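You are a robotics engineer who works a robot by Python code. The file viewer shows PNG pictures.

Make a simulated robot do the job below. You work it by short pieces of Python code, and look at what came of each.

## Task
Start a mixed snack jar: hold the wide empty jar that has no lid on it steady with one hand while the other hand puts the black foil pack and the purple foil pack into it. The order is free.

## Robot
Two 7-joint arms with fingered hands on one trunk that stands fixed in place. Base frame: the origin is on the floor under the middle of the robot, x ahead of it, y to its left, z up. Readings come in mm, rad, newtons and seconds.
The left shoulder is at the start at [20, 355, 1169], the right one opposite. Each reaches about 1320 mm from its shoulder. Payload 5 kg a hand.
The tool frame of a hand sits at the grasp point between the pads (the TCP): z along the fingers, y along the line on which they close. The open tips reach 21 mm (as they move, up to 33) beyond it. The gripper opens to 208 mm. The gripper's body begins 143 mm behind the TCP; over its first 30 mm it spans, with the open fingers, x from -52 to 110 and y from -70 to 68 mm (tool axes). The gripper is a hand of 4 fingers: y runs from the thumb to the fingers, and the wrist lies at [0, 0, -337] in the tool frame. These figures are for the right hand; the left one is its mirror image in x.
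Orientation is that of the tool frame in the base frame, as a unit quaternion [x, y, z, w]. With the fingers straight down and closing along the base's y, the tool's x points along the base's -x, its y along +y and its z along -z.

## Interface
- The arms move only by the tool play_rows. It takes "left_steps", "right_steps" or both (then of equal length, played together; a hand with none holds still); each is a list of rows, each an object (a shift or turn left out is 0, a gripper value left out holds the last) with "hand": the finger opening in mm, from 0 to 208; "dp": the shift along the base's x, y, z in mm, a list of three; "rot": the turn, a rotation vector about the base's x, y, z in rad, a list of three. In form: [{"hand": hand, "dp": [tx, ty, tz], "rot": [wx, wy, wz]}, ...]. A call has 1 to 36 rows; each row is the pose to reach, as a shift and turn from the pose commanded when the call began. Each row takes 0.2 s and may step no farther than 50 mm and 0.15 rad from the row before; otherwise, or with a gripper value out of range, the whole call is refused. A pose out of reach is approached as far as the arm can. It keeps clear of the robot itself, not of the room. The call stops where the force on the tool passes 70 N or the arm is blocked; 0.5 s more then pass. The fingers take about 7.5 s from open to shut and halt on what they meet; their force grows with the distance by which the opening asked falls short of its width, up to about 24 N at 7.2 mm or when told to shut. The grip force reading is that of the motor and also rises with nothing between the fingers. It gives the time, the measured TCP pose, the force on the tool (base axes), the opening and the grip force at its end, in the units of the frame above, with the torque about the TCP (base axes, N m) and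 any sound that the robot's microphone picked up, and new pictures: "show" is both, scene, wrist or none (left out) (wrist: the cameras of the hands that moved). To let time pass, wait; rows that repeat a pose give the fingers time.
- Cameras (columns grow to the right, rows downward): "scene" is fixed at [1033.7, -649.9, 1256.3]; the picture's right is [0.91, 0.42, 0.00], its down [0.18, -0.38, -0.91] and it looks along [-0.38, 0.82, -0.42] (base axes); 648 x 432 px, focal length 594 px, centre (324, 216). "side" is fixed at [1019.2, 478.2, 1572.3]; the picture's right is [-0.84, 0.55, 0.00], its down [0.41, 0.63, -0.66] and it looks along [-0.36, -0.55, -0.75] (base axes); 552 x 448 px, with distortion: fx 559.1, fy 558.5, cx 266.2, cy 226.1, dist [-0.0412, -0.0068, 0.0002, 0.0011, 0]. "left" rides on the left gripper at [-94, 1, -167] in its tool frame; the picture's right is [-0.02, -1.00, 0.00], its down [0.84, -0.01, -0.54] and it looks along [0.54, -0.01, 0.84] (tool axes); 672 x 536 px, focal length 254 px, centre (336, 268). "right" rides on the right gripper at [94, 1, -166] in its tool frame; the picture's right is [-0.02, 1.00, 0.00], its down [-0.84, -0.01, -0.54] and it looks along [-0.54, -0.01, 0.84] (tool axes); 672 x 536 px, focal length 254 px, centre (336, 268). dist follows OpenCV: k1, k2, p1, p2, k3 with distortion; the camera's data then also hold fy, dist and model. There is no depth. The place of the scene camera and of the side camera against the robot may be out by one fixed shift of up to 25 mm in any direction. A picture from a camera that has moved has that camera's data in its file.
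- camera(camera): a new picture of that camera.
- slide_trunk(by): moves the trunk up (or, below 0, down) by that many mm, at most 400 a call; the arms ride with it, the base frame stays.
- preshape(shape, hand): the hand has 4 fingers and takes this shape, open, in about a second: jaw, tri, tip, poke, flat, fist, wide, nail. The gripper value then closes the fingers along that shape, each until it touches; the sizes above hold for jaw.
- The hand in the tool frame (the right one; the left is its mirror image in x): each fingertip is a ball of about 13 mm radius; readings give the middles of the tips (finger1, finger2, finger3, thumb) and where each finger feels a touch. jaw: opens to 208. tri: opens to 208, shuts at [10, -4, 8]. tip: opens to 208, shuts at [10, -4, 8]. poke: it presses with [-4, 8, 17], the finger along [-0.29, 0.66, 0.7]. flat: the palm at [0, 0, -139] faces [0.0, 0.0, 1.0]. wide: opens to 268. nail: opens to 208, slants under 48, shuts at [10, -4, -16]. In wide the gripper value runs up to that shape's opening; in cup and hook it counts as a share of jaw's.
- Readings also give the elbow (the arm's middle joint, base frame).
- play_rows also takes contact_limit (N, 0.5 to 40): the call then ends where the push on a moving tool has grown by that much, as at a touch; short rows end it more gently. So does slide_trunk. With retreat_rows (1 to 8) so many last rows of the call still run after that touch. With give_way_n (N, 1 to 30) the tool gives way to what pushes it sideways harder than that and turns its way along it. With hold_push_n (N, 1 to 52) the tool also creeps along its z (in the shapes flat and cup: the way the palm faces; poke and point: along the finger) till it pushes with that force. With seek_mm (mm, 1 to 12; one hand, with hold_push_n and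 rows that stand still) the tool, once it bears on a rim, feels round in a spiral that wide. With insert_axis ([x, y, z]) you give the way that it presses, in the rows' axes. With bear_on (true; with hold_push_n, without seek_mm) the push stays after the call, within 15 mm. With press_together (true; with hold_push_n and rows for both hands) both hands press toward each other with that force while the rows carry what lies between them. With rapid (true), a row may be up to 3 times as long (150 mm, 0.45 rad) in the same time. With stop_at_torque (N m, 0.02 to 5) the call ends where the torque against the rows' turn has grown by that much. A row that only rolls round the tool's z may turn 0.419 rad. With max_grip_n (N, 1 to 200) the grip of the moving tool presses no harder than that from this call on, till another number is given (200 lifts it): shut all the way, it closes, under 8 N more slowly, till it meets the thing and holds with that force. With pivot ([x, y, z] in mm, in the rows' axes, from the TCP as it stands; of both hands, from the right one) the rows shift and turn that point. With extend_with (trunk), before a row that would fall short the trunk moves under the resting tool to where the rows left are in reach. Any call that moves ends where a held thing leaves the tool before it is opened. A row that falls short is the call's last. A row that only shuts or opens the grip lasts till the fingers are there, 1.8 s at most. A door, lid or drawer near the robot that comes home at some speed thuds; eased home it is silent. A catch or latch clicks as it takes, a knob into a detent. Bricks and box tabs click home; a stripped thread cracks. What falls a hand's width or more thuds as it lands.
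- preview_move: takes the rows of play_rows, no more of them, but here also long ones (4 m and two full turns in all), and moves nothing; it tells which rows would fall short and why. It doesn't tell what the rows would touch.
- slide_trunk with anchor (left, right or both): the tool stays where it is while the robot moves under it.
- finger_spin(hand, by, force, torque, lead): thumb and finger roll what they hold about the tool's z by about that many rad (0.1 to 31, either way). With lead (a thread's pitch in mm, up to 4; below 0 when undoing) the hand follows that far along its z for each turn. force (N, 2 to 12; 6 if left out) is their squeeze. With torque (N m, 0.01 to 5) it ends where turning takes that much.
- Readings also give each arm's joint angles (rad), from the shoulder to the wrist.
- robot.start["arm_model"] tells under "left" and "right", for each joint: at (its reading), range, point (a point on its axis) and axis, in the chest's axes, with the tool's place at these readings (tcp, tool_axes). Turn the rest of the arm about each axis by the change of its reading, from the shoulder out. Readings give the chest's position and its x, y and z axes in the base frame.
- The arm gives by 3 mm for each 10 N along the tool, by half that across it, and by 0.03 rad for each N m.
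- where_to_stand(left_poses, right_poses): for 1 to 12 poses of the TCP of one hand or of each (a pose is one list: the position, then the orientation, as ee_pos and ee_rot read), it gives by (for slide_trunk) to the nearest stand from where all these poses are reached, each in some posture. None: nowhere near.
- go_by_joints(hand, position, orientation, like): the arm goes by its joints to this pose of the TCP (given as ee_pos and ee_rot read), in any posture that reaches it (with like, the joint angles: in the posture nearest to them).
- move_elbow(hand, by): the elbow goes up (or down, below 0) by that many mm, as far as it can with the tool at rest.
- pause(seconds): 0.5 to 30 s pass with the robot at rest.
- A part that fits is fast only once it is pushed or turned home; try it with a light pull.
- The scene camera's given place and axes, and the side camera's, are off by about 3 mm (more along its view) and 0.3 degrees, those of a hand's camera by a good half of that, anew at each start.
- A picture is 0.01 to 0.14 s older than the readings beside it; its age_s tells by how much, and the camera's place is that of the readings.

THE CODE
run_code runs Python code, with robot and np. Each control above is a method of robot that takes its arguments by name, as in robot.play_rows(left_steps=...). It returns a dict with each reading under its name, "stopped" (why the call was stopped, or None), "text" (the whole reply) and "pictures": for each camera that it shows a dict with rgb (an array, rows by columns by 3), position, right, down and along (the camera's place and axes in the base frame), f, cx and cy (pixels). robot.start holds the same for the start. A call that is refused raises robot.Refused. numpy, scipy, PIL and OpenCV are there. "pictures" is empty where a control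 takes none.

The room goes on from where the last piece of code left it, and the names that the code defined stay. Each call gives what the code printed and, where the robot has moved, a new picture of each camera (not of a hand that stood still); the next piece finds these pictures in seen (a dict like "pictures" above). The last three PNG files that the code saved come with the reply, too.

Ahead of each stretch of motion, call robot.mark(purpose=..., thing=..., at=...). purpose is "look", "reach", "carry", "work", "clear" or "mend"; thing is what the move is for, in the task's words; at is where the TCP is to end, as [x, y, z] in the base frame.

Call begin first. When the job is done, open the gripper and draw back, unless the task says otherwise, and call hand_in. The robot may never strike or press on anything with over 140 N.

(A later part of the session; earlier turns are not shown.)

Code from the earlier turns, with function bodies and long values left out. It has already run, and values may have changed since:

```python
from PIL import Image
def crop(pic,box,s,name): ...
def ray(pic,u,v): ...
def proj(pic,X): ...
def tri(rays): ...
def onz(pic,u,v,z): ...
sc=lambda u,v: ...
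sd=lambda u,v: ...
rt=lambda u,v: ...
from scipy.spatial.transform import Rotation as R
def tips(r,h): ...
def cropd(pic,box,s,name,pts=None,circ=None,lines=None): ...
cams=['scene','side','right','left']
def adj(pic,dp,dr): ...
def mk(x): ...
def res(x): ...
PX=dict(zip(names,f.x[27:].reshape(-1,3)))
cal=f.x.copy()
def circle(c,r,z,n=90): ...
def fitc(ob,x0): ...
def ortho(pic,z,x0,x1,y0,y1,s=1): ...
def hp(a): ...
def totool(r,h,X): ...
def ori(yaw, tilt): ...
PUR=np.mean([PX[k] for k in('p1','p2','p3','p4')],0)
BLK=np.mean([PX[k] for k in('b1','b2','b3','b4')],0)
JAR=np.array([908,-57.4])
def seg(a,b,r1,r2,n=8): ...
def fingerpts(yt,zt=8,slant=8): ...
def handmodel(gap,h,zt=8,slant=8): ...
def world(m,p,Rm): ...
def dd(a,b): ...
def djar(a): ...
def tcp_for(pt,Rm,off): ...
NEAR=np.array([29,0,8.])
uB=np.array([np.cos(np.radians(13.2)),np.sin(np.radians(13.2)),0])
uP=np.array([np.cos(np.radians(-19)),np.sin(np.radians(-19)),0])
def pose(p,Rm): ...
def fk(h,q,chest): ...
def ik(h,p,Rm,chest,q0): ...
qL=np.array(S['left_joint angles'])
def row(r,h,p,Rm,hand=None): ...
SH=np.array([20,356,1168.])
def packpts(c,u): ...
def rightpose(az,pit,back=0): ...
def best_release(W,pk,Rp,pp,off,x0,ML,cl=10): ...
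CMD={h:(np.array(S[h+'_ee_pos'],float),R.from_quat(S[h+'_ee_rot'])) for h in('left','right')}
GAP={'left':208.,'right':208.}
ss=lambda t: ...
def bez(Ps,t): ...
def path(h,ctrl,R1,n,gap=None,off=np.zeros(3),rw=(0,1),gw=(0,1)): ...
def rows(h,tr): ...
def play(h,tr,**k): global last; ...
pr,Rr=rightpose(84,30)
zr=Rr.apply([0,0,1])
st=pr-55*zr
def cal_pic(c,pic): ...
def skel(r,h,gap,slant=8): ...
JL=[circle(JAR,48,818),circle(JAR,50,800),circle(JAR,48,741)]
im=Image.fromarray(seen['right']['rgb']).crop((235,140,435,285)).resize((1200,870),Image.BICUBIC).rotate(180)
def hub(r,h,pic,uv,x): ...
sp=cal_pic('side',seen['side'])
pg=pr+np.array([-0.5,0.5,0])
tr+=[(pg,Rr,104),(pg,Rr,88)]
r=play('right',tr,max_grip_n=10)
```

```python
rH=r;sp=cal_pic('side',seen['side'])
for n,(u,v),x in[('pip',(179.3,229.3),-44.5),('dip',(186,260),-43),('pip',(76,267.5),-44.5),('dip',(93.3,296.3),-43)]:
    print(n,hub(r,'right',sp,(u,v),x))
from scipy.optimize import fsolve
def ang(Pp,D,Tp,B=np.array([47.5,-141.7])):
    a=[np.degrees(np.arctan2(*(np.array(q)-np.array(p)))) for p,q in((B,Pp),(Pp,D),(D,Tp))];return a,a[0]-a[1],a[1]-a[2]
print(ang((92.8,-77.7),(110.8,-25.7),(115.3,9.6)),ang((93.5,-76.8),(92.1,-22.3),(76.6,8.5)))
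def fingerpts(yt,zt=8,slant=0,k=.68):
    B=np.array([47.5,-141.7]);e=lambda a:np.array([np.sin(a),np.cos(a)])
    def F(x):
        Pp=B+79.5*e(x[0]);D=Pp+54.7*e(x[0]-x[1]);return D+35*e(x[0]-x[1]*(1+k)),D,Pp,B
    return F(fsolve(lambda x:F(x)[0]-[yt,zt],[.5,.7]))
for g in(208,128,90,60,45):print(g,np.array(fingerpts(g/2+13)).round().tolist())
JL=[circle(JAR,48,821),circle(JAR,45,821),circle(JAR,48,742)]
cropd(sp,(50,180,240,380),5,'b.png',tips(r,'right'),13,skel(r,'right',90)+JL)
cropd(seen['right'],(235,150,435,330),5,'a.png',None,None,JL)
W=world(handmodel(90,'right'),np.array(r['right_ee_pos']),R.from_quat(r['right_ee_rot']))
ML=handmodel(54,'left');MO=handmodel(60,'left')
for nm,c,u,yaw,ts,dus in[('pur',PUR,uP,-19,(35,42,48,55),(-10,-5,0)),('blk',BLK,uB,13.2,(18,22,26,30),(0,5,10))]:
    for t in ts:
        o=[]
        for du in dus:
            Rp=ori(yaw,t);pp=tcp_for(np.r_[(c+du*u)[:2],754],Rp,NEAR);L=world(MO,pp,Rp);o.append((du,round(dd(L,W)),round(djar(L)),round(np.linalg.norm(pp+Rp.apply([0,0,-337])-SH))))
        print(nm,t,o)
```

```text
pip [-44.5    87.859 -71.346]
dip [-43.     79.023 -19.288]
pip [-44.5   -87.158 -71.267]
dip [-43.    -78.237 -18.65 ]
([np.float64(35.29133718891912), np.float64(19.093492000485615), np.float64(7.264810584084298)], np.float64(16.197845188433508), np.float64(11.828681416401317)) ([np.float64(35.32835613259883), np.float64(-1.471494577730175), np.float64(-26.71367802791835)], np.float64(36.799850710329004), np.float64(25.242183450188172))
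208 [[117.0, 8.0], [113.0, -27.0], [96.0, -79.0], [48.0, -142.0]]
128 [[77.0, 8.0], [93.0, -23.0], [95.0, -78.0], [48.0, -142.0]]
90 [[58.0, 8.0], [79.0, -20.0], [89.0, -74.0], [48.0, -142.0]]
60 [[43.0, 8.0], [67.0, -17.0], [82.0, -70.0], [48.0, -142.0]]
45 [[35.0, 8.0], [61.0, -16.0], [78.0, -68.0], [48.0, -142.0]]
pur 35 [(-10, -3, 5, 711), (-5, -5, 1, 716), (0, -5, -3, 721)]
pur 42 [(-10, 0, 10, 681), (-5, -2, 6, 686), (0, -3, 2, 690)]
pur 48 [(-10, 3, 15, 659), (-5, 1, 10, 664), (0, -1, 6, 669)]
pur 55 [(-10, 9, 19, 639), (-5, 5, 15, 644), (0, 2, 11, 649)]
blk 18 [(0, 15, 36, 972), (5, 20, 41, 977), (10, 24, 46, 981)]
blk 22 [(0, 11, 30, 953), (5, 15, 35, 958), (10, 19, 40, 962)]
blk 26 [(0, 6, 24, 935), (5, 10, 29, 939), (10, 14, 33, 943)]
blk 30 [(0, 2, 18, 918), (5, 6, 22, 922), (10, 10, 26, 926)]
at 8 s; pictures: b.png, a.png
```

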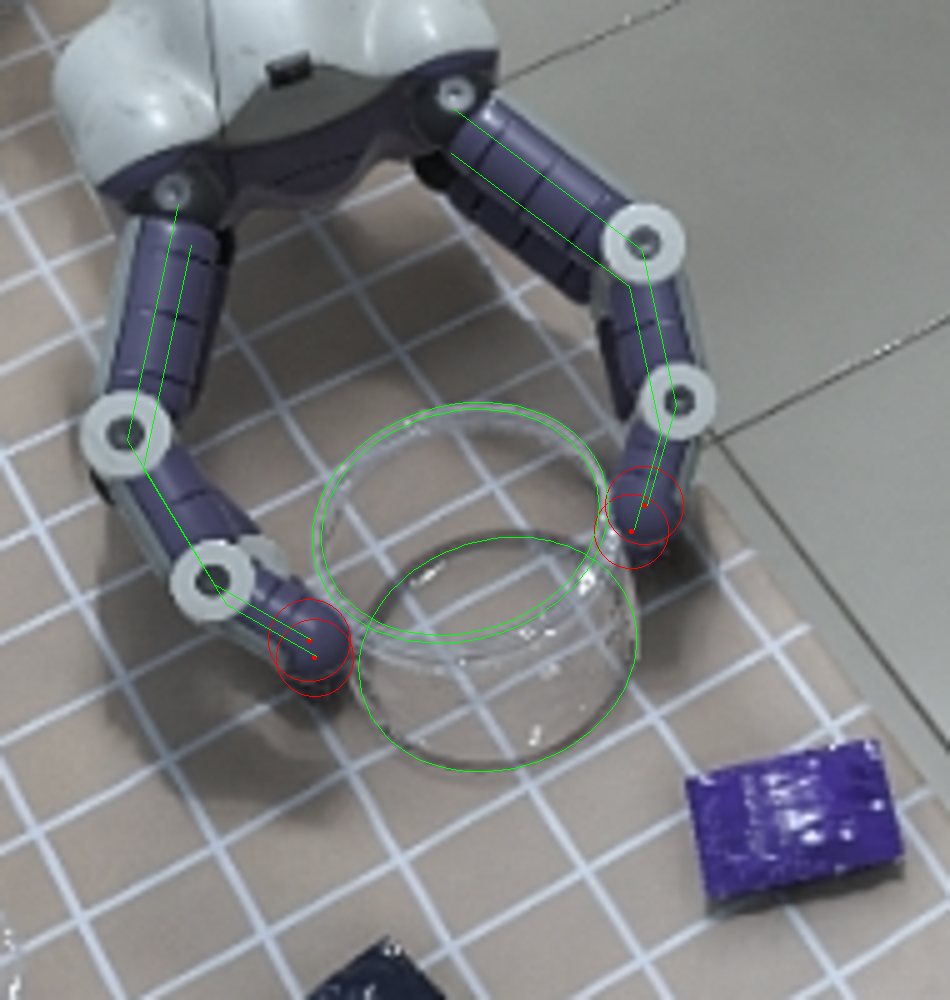

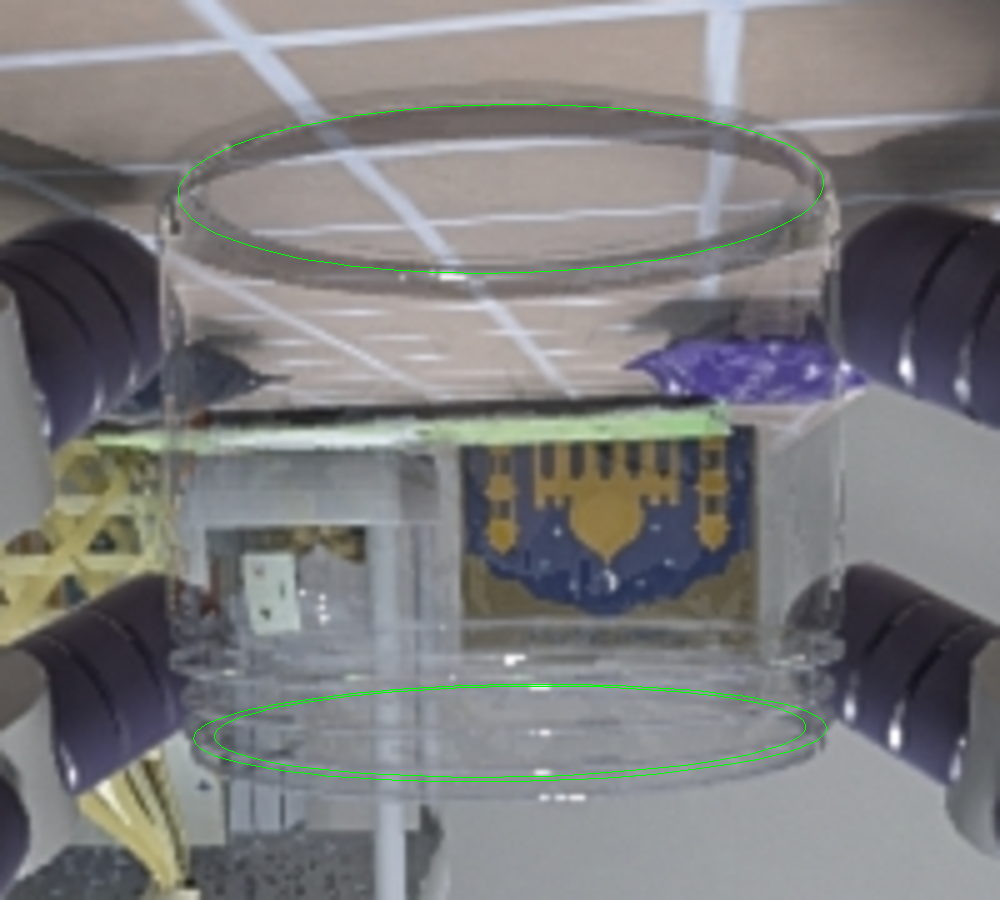

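```python
ZR=822
MO=handmodel(58,'left');ML=handmodel(54,'left')
for yaw in(-19,-24,-29):
    for t in(48,54,60):
        o=[]
        for du in(-9,-6,-3):
            Rp=ori(yaw,t);pp=tcp_for(np.r_[(PUR+du*uP)[:2],753],Rp,NEAR);L=world(MO,pp,Rp);o.append((du,round(dd(L,W)),round(djar(L))))
        print(yaw,t,o)
Rp=ori(-25,56);ptP=np.r_[(PUR-7*uP)[:2],753];pp=tcp_for(ptP,Rp,NEAR)
print(ik('left',pp,Rp,np.array([0,0,1168]),qL))
for y0,t0 in[(-40,15),(-20,15),(-5,20)]:
    f_,x,e=best_release(W,packpts(PUR,uP),Rp,pp,NEAR,np.array([0,0,840,y0,t0,0.]),ML,12);print('    ',round(f_),x.round(),e.round())
```

```text
-19 48 [(-9, 3, 14), (-6, 2, 12), (-3, 0, 9)]
-19 54 [(-9, 7, 18), (-6, 5, 16), (-3, 4, 13)]
-19 60 [(-9, 12, 22), (-6, 10, 20), (-3, 8, 18)]
-24 48 [(-9, 6, 16), (-6, 4, 13), (-3, 2, 11)]
-24 54 [(-9, 11, 20), (-6, 9, 17), (-3, 7, 15)]
-24 60 [(-9, 16, 24), (-6, 14, 22), (-3, 12, 19)]
-29 48 [(-9, 9, 17), (-6, 7, 15), (-3, 5, 12)]
-29 54 [(-9, 14, 22), (-6, 12, 19), (-3, 10, 17)]
-29 60 [(-9, 19, 26), (-6, 17, 24), (-3, 15, 21)]
(array([ 1.202,  0.602, -1.519,  1.873, -2.773,  0.942, -0.412]), np.float64(0.0028318388532497943))
     809 [ -2.  10. 838. -26.   7.  -1.] [ 12.   4.   6. 957. 804.  49.]
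     811 [ -2.   6. 841. -28.   9.   0.] [ 12.   6.   9. 949. 808.  47.]
     812 [ -3.   8. 839. -23.  16.  -0.] [ 12.   4.   6. 904. 809.  40.]
at 8 s; pictures: none, as the robot has not moved
```

```python
def check(h,tr,every=2):
    p0,Ra=CMD[h];mp=mr=0;m1=m2=1e9
    for i,(p,Rm,g) in enumerate(tr):
        mp=max(mp,np.linalg.norm(p-p0));mr=max(mr,(Rm*Ra.inv()).magnitude());p0,Ra=p,Rm
        L=world(handmodel(max(44,GAP[h] if g is None else g),h),p,Rm);a,b=dd(L,W),djar(L);m1=min(m1,a);m2=min(m2,b)
        if i%every==every-1:print((p+Rm.apply(NEAR)).round(),g and round(g),'hand',round(a),'jar',round(b),'low',(L[:,2]-L[:,3]).min().round())
    pv=robot.preview_move(**{h+'_steps':rows(h,tr)})['text'];print(round(mp,1),round(mr,3),round(m1,1),round(m2,1),pv)
    return mp<50 and mr<.15 and 'every row is in reach' in pv,m1,m2
vP=np.array([-uP[1],uP[0],0]);Z=np.array([0,0,1.])
stP=ptP-22*uP+8*vP+35*Z
tr=path('left',[[690,200,990],stP-70*uP+30*vP+80*Z,stP],Rp,28,gap=58,off=NEAR,rw=(0,.9))
ok,a,b=check('left',tr+[(pp,Rp,58)],3)
assert ok and a>8 and b>8
robot.mark(purpose='reach',thing='purple foil pack',at=[float(v) for v in pp])
r=play('left',tr)
```

```text
[ 600.  263. 1058.] 192 hand 334 jar 354 low 1044.0
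[ 625.  245. 1037.] 176 hand 308 jar 328 low 1021.0
[ 660.  219. 1003.] 160 hand 268 jar 286 low 986.0
[700. 188. 960.] 144 hand 218 jar 234 low 942.0
[739. 155. 912.] 128 hand 164 jar 179 low 895.0
[774. 126. 866.] 112 hand 115 jar 127 low 851.0
[801. 102. 828.] 96 hand 76 jar 85 low 814.0
[820.  85. 802.] 79 hand 50 jar 57 low 789.0
[829.  77. 789.] 63 hand 40 jar 44 low 776.0
42.1 0.063 11.8 19.8 every row is in reach
left fingertips at the last pose, as now bent (base frame): [[926.0, 154.0, 801.0], [896.0, 168.0, 753.0], [798.0, -44.0, 753.0], [827.0, -58.0, 801.0]]
time_s: 14.1
left_ee_pos: [836.7, 72.6, 818.1]
left_ee_rot: [0.191, 0.863, -0.102, 0.458]
left_contact_force: [0.6, -0.2, -0.4]
left_ft_torque: [-0.02, -0.01, 0.02]
left_finger_gap: 54.1
left_finger_force: 0.0
left_shape: jaw
left_fingertips: [[-29.6, 35.9, 6.5], [28.4, 36.3, 7.2], [28.1, -35.6, 6.5], [-29.5, -38.6, 6.8]]
left_joint angles: [1.332, 0.649, -1.616, 1.958, -2.726, 0.96, -0.332]
left_elbow: [438.7, 635.4, 1064.0]
right_ee_pos: [907.1, -63.9, 788.7]
right_ee_rot: [-0.578, 0.645, 0.336, 0.37]
right_contact_force: [-0.2, -0.4, -0.1]
right_ft_torque: [0.0, 0.02, 0.0]
right_finger_gap: 90.6
right_finger_force: 9.3
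right_shape: jaw
right_fingertips: [[28.6, 56.6, 8.5], [-28.5, 57.1, 7.4], [-29.1, -58.3, 8.2], [29.1, -58.4, 8.5]]
right_touch: [[28.7, 47.1, 11.6], [-27.9, 47.0, 8.3], [-27.1, -48.0, 6.0], [28.9, -48.6, 8.9]]
right_joint angles: [1.189, 0.49, -1.276, 1.065, -0.93, 0.986, 0.291]
right_elbow: [459.1, -564.2, 1003.9]
left joints allow a turn about the tool's z of: [3.316, -4.189]
trunk travel left (down, up): [-546.0, 75.0]
chest position: [1.4, -1.2, 1167.4]
chest axes: [[1.0, 0.0, -0.0018], [0.0, 1.0, 0.0], [0.0018, 0.0, 1.0]]
aim [838.44   72.171 816.516] rot err [-0.     0.002  0.   ]
[[871.789  95.877 838.936]
 [843.007 109.677 790.503]
 [812.257  44.684 791.222]
 [840.487  28.272 838.767]]
at 14 s; pictures: scene, left, side
```

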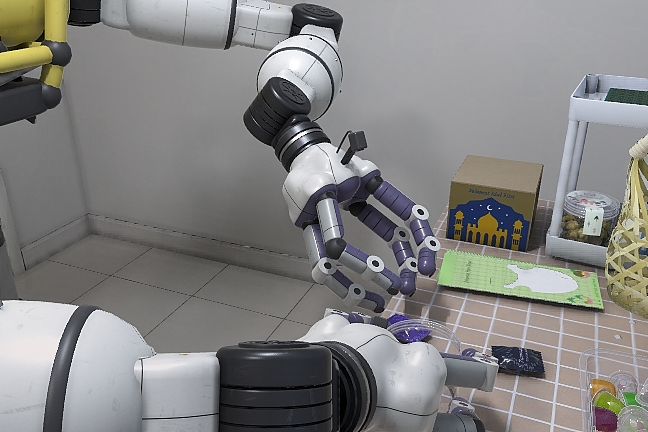

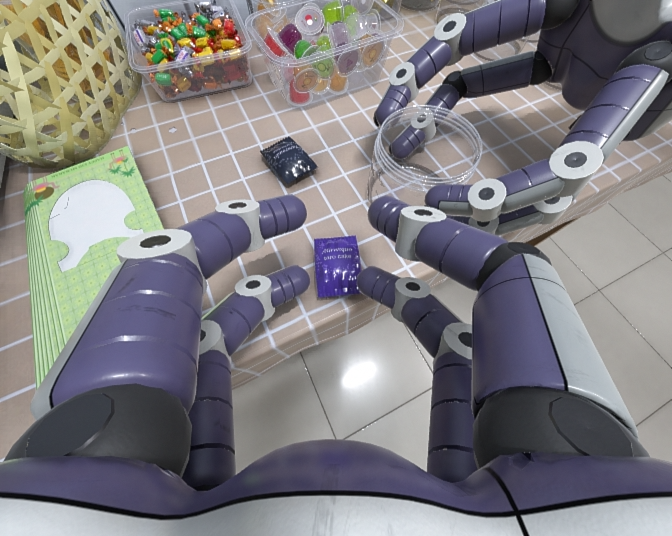

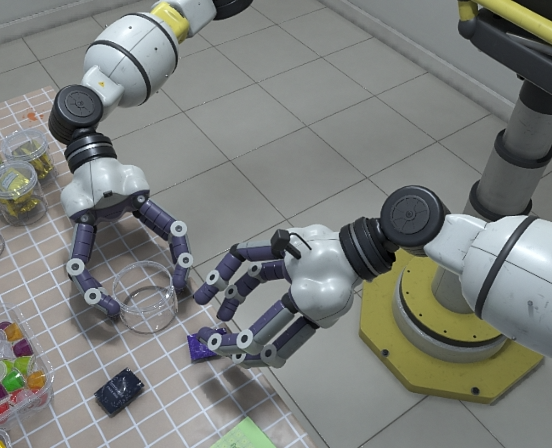

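```python
r2=r;c_=robot.camera(camera='left');print(c_['text']);lp=c_['pictures']['left']
print(robot.preview_move(left_steps=[{'dp':[0,0,0]}])['text'])
JL=[circle(JAR,48,822),circle(JAR,45,822),circle(JAR,48,742)]
cropd(lp,(240,90,500,320),4,'a.png',np.array(list(PX.values())),None,JL)
cropd(lp,(260,180,420,320),7,'b.png',tips(r,'left'),13,[np.array([PX[k] for k in('p1','p2','p3','p4','p1')])])
cropd(cal_pic('side',seen['side']),(150,220,330,400),5,'c.png',tips(r,'left'),13,skel(r,'left',47))
```

```text
taken
every row is in reach
left fingertips at the last pose, as now bent (base frame): [[873.0, 96.0, 837.0], [843.0, 110.0, 789.0], [813.0, 44.0, 789.0], [841.0, 28.0, 837.0]]
at 14 s; pictures: scene, side, a.png, b.png, c.png
```

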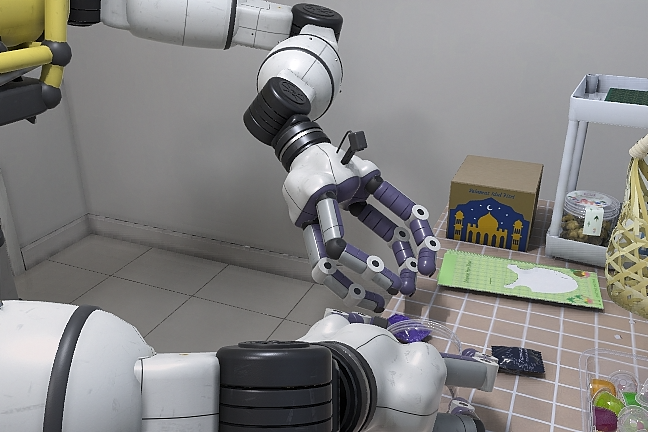

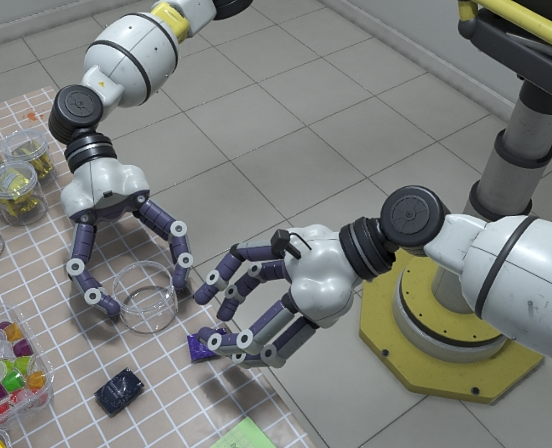

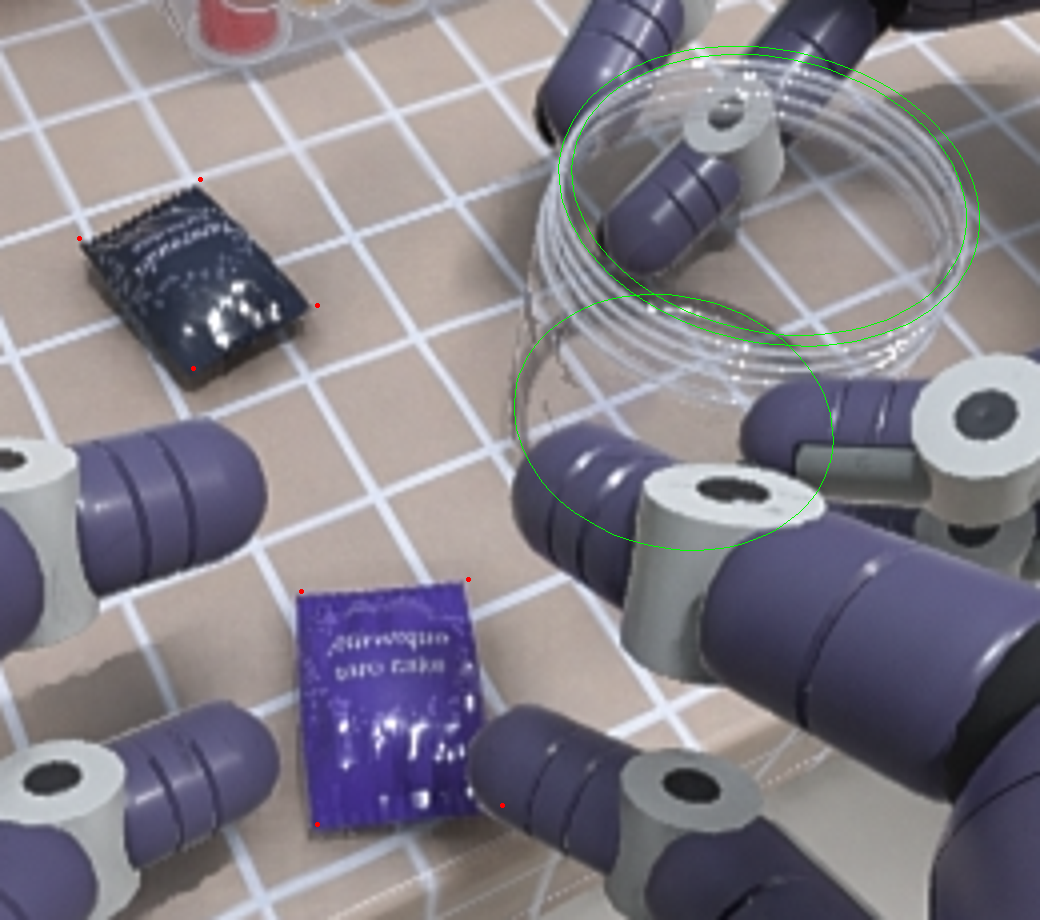

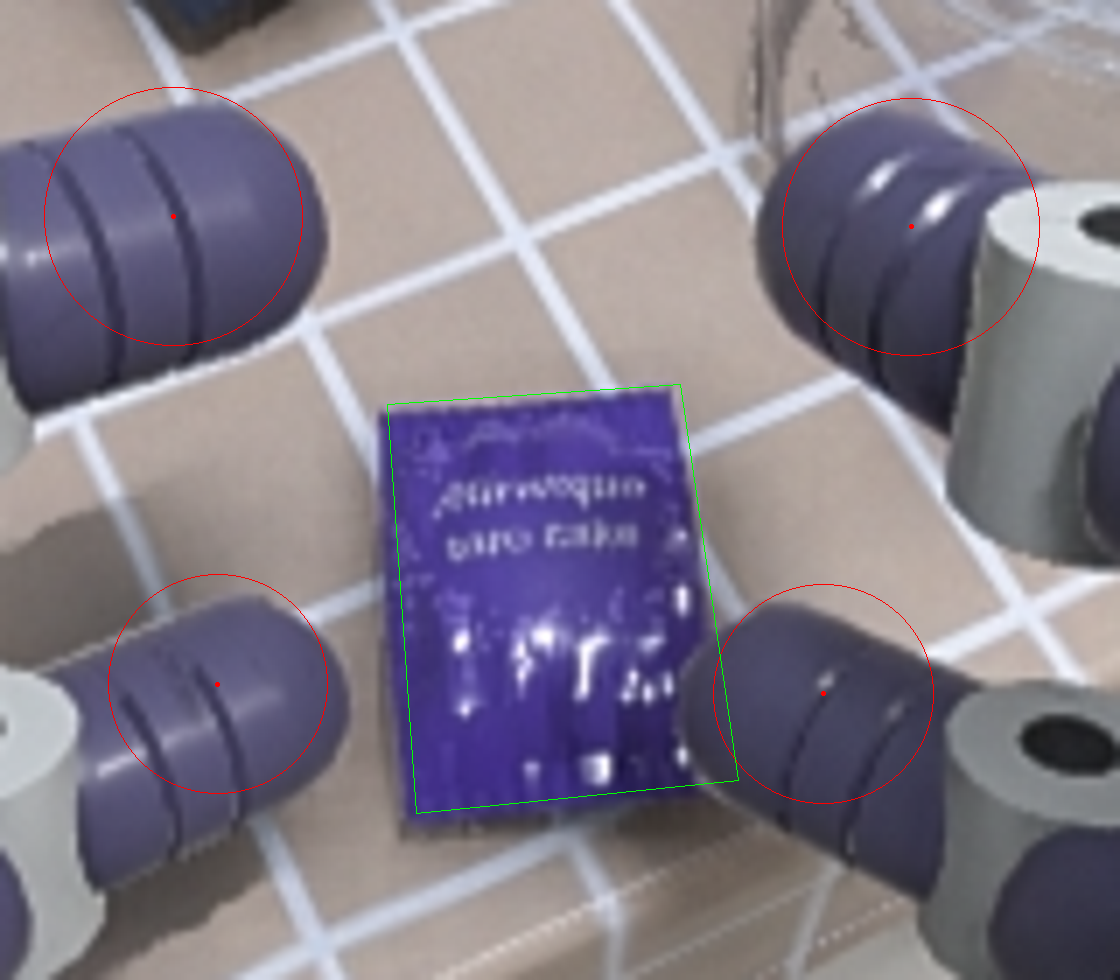

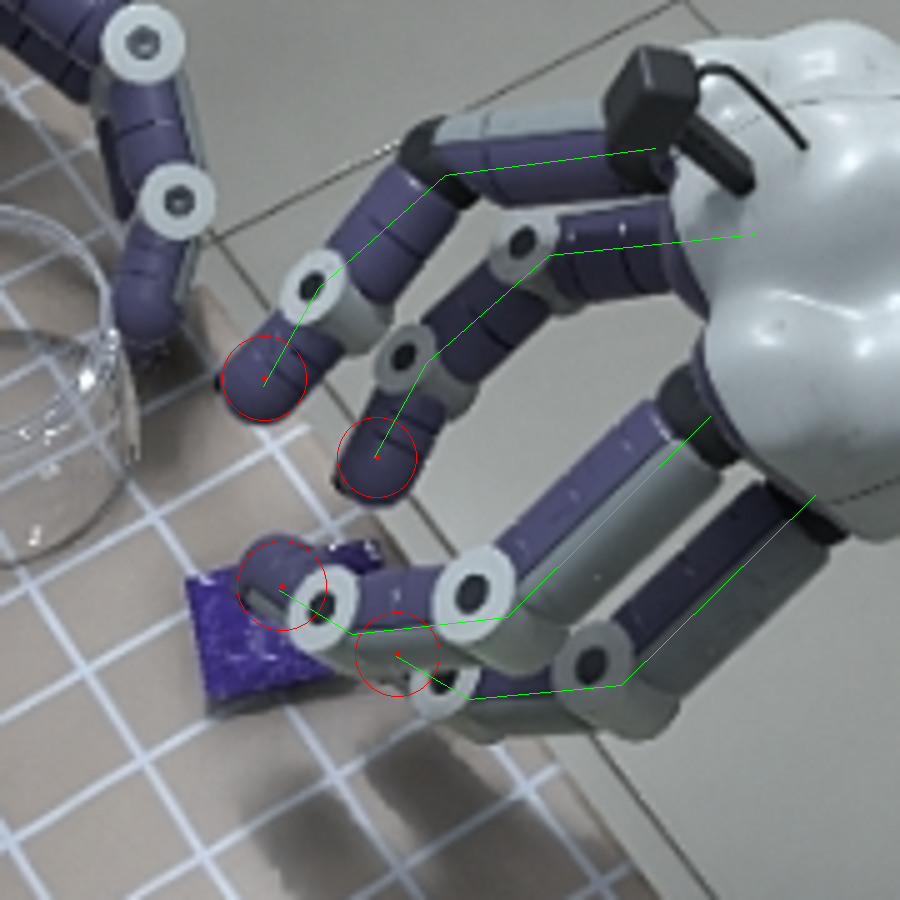

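```python
ptP=ptP+0.7*vP;pp=tcp_for(ptP,Rp,NEAR)
tr=path('left',[ptP+13*Z-4*uP+1*vP],Rp,4,gap=70,off=NEAR,gw=(0,.6))
r=play('left',tr,show='wrist')
cropd(r['pictures']['left'],(260,180,420,330),7,'b.png',tips(r,'left'),13,[np.array([PX[k] for k in('p1','p2','p3','p4','p1')])])
```

```text
time_s: 15.4
left_ee_pos: [849.8, 61.1, 794.8]
left_ee_rot: [0.191, 0.863, -0.102, 0.458]
left_contact_force: [-0.3, 0.0, 0.6]
left_ft_torque: [0.04, 0.01, 0.0]
left_finger_gap: 69.4
left_finger_force: 0.1
left_shape: jaw
left_fingertips: [[-29.0, 48.1, 7.9], [28.8, 48.1, 8.1], [28.9, -47.6, 8.6], [-28.7, -48.0, 8.2]]
left_joint angles: [1.302, 0.614, -1.618, 1.899, -2.754, 0.934, -0.332]
left_elbow: [439.4, 620.2, 1050.2]
right_ee_pos: [907.0, -63.8, 788.8]
right_ee_rot: [-0.579, 0.644, 0.336, 0.37]
right_contact_force: [0.0, -0.8, -0.6]
right_ft_torque: [-0.01, -0.01, -0.02]
right_finger_gap: 90.6
right_finger_force: 9.6
right_shape: jaw
right_fingertips: [[28.6, 56.6, 8.5], [-28.5, 57.1, 7.4], [-29.1, -58.3, 8.2], [29.1, -58.4, 8.5]]
right_touch: [[28.3, 46.6, 11.2], [-27.4, 46.6, 7.8], [-27.5, -47.3, 6.2], [29.0, -48.4, 9.3]]
right_joint angles: [1.189, 0.49, -1.276, 1.065, -0.93, 0.986, 0.291]
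right_elbow: [459.1, -564.2, 1003.9]
left joints allow a turn about the tool's z of: [3.316, -4.189]
trunk travel left (down, up): [-546.0, 75.0]
chest position: [1.3, -1.2, 1167.4]
chest axes: [[1.0, 0.0001, -0.0017], [-0.0001, 1.0, 0.0], [0.0017, 0.0, 1.0]]
aim [853.408  60.354 794.516] rot err [-0.     0.002  0.   ]
[[890.789  95.086 814.342]
 [861.565 108.651 766.354]
 [821.456  21.76  766.096]
 [850.26    7.95  814.03 ]]
at 15 s; pictures: scene, left, side, b.png
```

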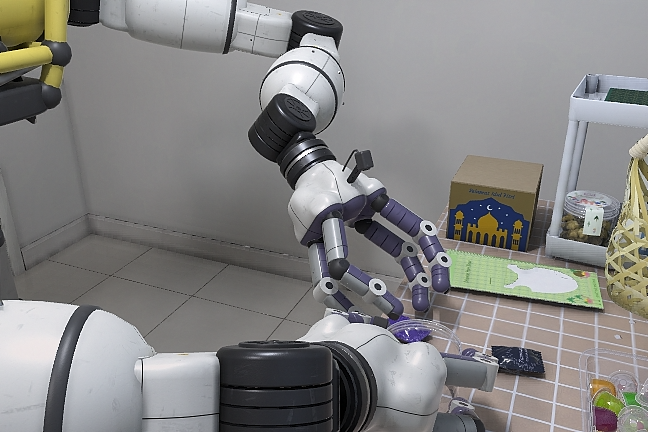

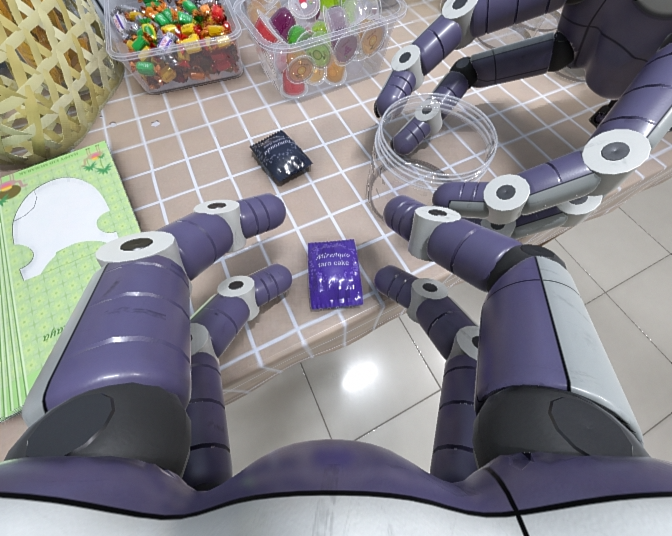

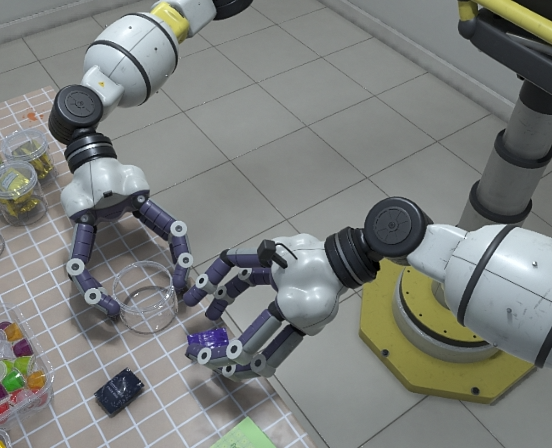

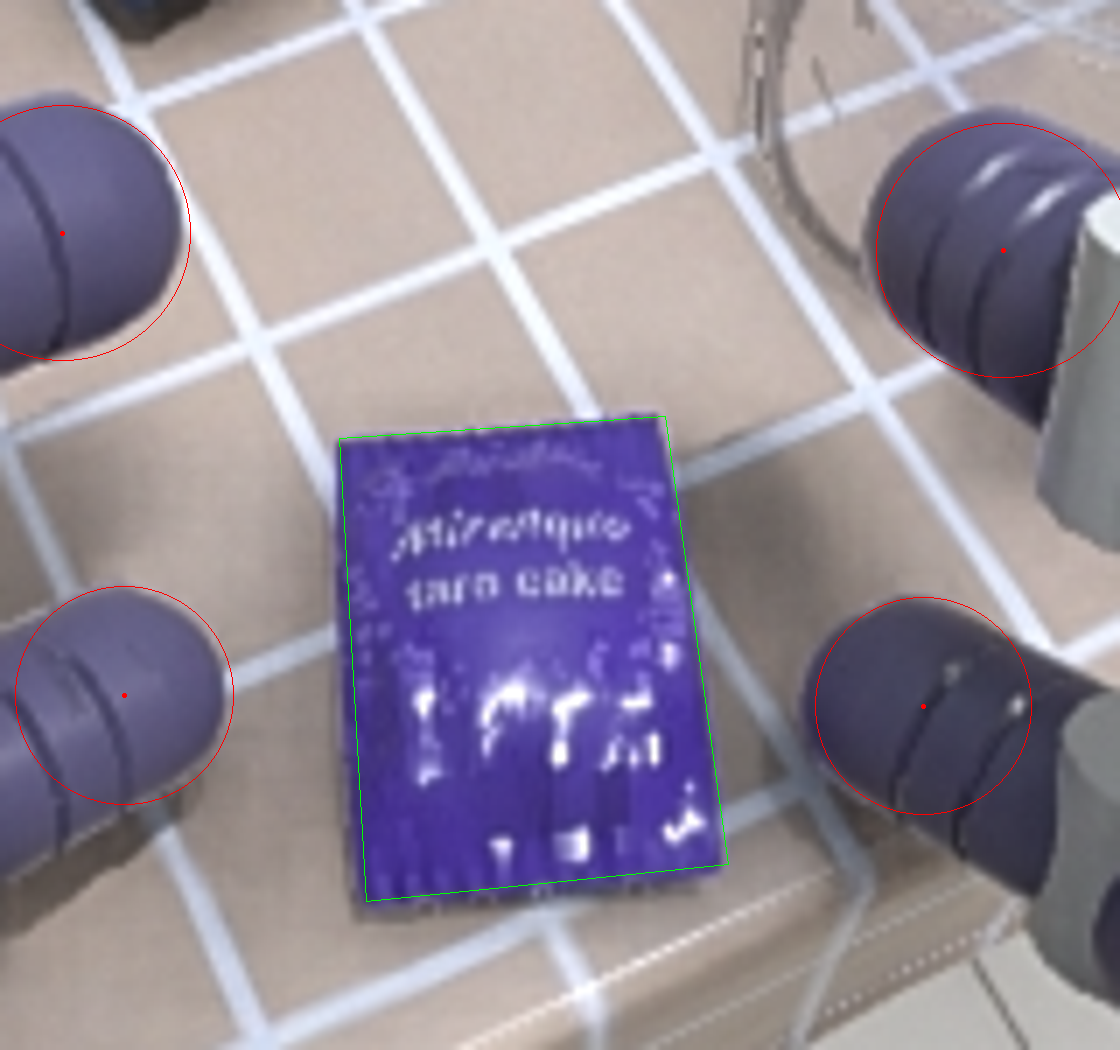

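```python
def sync(h,r=None):
    r=r or last;CMD[h]=(np.array(r[h+'_ee_pos'],float),CMD[h][1])
def brief(r):
    for k,v in r.items():
        if k in('text','pictures') or any(s in k for s in('joint','elbow','chest','trunk','shape')):continue
        print(k,v)
def play(h,tr,**k):
    global last
    r=robot.play_rows(**{h+'_steps':rows(h,tr)},**k);last=r
    CMD[h]=(np.array(r[h+'_ee_pos'],float),R.from_quat(r[h+'_ee_rot']))
    for _,_,g in tr:
        if g is not None:GAP[h]=g
    brief(r);print('aim',tr[-1][0],'rot err',(R.from_quat(r[h+'_ee_rot'])*tr[-1][1].inv()).as_rotvec());print(tips(r,h));return r
sync('left')
g0=np.r_[(PUR-8*uP)[:2],753]
tr=[(tcp_for(g0+d,Rp,NEAR),Rp,g) for d,g in[(9*Z-3*uP,65),(5.5*Z-uP,60),(3*Z,60),(1*Z,60),(-.5*Z,60),(-2*Z,60),(-3.5*Z,60)]]
r=play('left',tr,contact_limit=2.5)
```

```text
stopped stopped in row 6 (left hand): the force on the tool changed by as much as was asked; the commanded pose now lies on the row's line, as far along as the tool got
time_s 17.0
left_ee_pos [856.6, 56.9, 783.6]
left_ee_rot [0.191, 0.863, -0.102, 0.458]
left_contact_force [-0.6, -0.3, 0.3]
left_ft_torque [0.0, -0.01, 0.02]
left_finger_gap 59.5
left_finger_force 0.0
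left_fingertips [[-29.0, 42.9, 8.7], [29.1, 42.6, 8.2], [28.7, -42.8, 8.2], [-28.7, -43.2, 8.8]]
left_touch [None, [36.8, 42.1, 23.6], [36.4, -42.1, 24.8], None]
right_ee_pos [907.0, -63.9, 788.7]
right_ee_rot [-0.578, 0.645, 0.336, 0.37]
right_contact_force [0.4, 0.4, -0.5]
right_ft_torque [0.01, 0.01, -0.02]
right_finger_gap 90.6
right_finger_force 9.3
right_fingertips [[28.6, 56.6, 8.5], [-28.5, 57.1, 7.4], [-29.1, -58.3, 8.2], [29.1, -58.4, 8.5]]
right_touch [[27.8, 47.1, 11.1], [-27.8, 47.6, 7.5], [-26.4, -48.2, 6.0], [28.6, -47.8, 8.6]]
stopped in row 6 (left hand) the force on the tool changed by as much as was asked; the commanded pose now lies on the row's line, as far along as the tool got
aim [855.692  57.77  778.016] rot err [-0.     0.002  0.   ]
[[895.992  85.892 802.699]
 [865.964  99.502 754.856]
 [830.085  22.004 755.28 ]
 [859.538   7.89  802.489]]
at 17 s; pictures: scene, left, side
```

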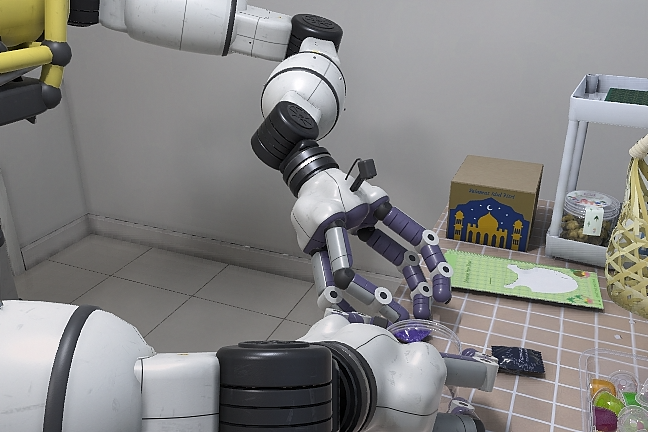

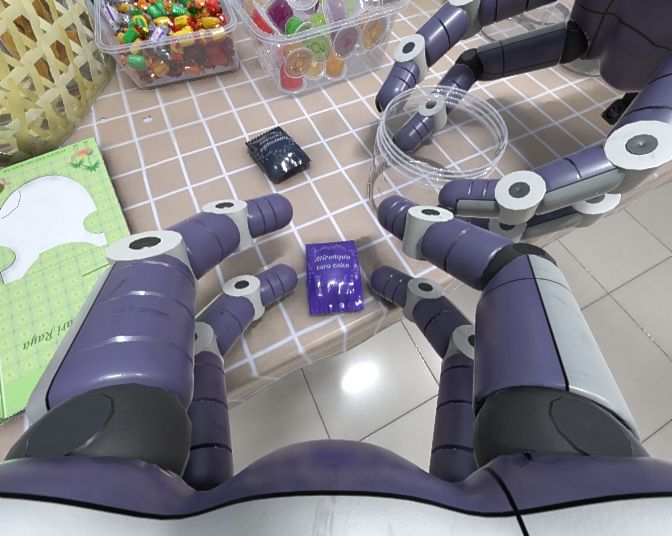

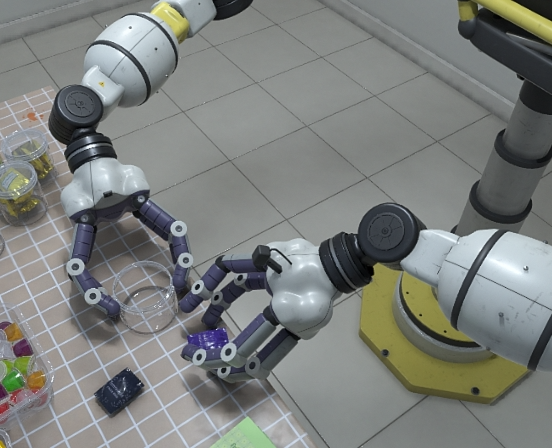

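```python
p0,Ra=CMD['left']
r=play('left',[(p0,Ra,32)],max_grip_n=6,show='wrist')
cropd(r['pictures']['left'],(260,180,420,330),7,'b.png',tips(r,'left'),13,[np.array([PX[k] for k in('p1','p2','p3','p4','p1')])])
```

```text
stopped None
time_s 18.1
left_ee_pos [856.6, 56.9, 783.5]
left_ee_rot [0.191, 0.863, -0.102, 0.458]
left_contact_force [-0.3, 0.0, 0.2]
left_mean force [-0.21, -0.02, 0.61]
left_ft_torque [0.03, 0.0, -0.02]
left_finger_gap 31.0
left_finger_force 0.0
left_fingertips [[-28.8, 28.7, 7.8], [29.0, 28.9, 8.5], [28.8, -29.0, 8.1], [-29.1, -27.5, 8.5]]
left_touch [None, [37.0, 26.7, 23.2], None, None]
right_ee_pos [907.0, -63.9, 788.8]
right_ee_rot [-0.579, 0.644, 0.336, 0.37]
right_contact_force [-0.5, 0.4, -0.1]
right_mean force [0.14, 0.08, 0.11]
right_ft_torque [0.02, 0.01, 0.01]
right_finger_gap 90.6
right_finger_force 9.2
right_fingertips [[28.6, 56.6, 8.5], [-28.5, 57.1, 7.4], [-29.1, -58.3, 8.2], [29.1, -58.4, 8.5]]
right_touch [[28.5, 46.5, 10.9], [-27.8, 46.8, 8.5], [-27.2, -48.0, 6.1], [29.5, -48.8, 9.7]]
aim [856.6  56.9 783.6] rot err [0. 0. 0.]
[[889.216  73.385 802.953]
 [860.451  86.956 754.685]
 [835.79   34.57  755.138]
 [866.149  22.131 802.871]]
at 18 s; pictures: scene, left, side, b.png
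```

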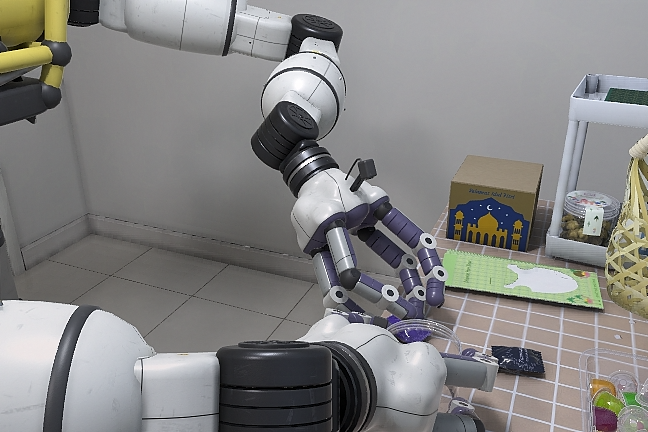

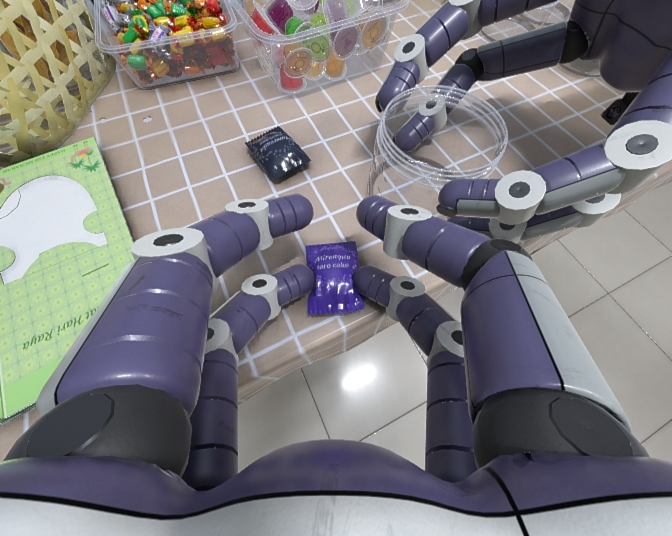

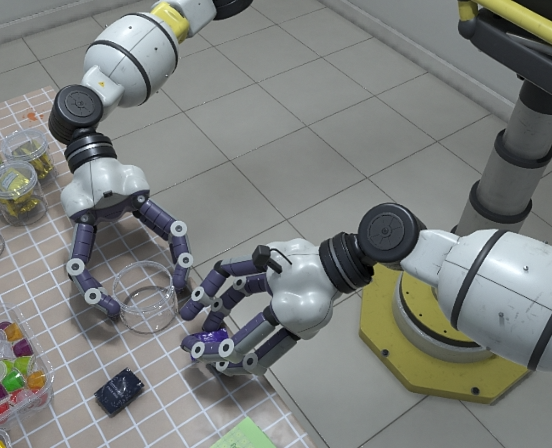

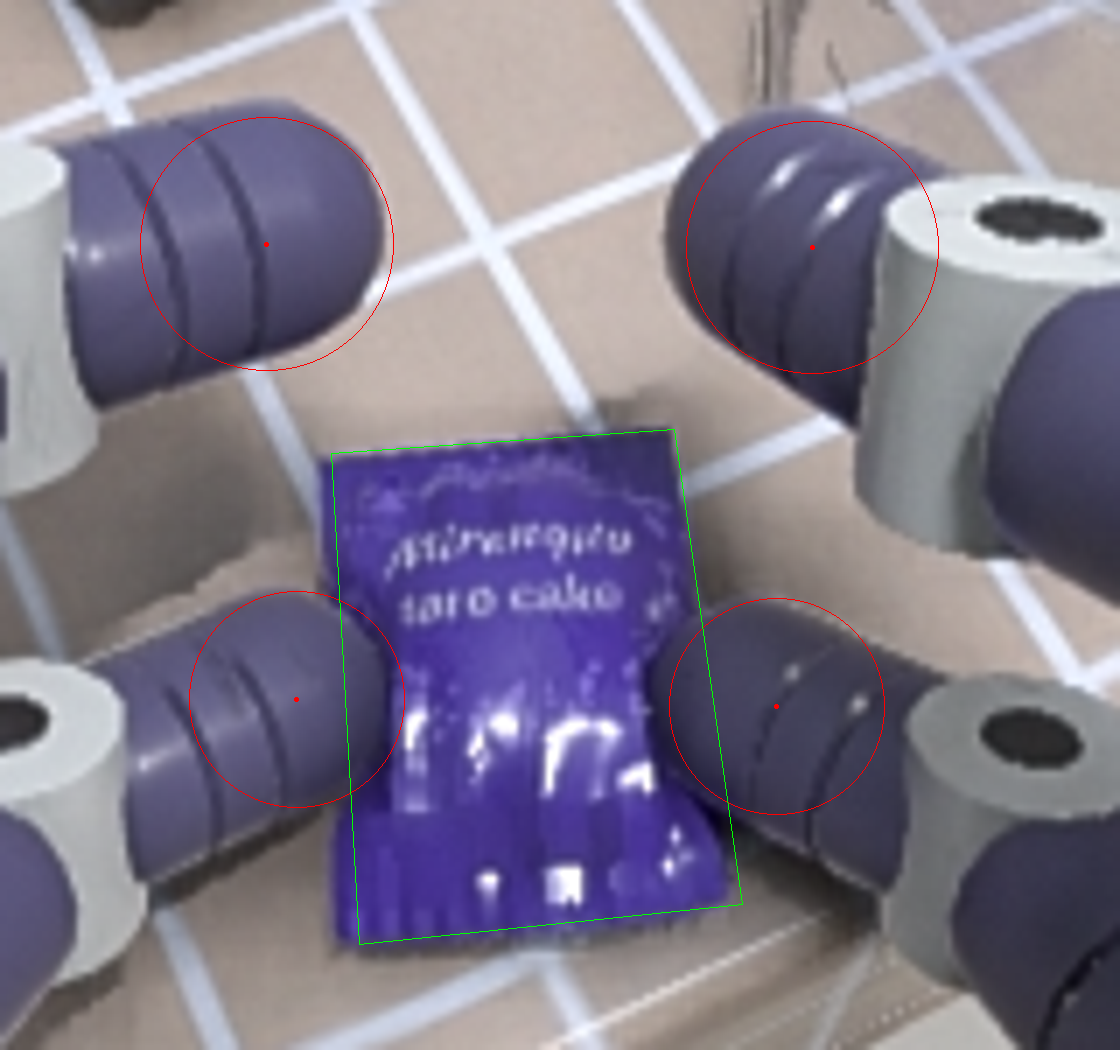

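```python
p0,Ra=CMD['left']
r=play('left',[(p0,Ra,14)],max_grip_n=5,show='wrist')
cropd(r['pictures']['left'],(260,180,420,330),7,'b.png',tips(r,'left'),13,[np.array([PX[k] for k in('p1','p2','p3','p4','p1')])])
```

```text
stopped None
time_s 19.2
left_ee_pos [856.7, 56.9, 783.4]
left_ee_rot [0.191, 0.863, -0.102, 0.458]
left_contact_force [-0.1, -0.7, -0.3]
left_mean force [0.05, -0.1, 0.8]
left_ft_torque [0.01, 0.03, -0.02]
left_finger_gap 13.6
left_finger_force 0.0
left_fingertips [[-29.4, 16.4, 7.1], [28.7, 19.1, 7.2], [29.3, -19.1, 7.9], [-28.4, -16.6, 7.9]]
right_ee_pos [907.0, -63.9, 788.7]
right_ee_rot [-0.579, 0.644, 0.336, 0.37]
right_contact_force [-0.8, 1.0, 0.8]
right_mean force [0.16, -0.09, 0.17]
right_ft_torque [-0.01, 0.01, 0.0]
right_finger_gap 90.6
right_finger_force 8.7
right_fingertips [[28.6, 56.6, 8.5], [-28.5, 57.1, 7.4], [-29.1, -58.3, 8.2], [29.1, -58.4, 8.5]]
right_touch [[27.1, 46.7, 11.2], [-28.6, 47.5, 7.8], [-27.0, -48.2, 5.6], [29.4, -47.8, 9.2]]
aim [856.6  56.9 783.5] rot err [0. 0. 0.]
[[883.899  62.34  803.756]
 [855.588  78.458 755.573]
 [839.669  43.731 754.726]
 [870.048  32.386 802.516]]
at 19 s; pictures: scene, left, side, b.png
```

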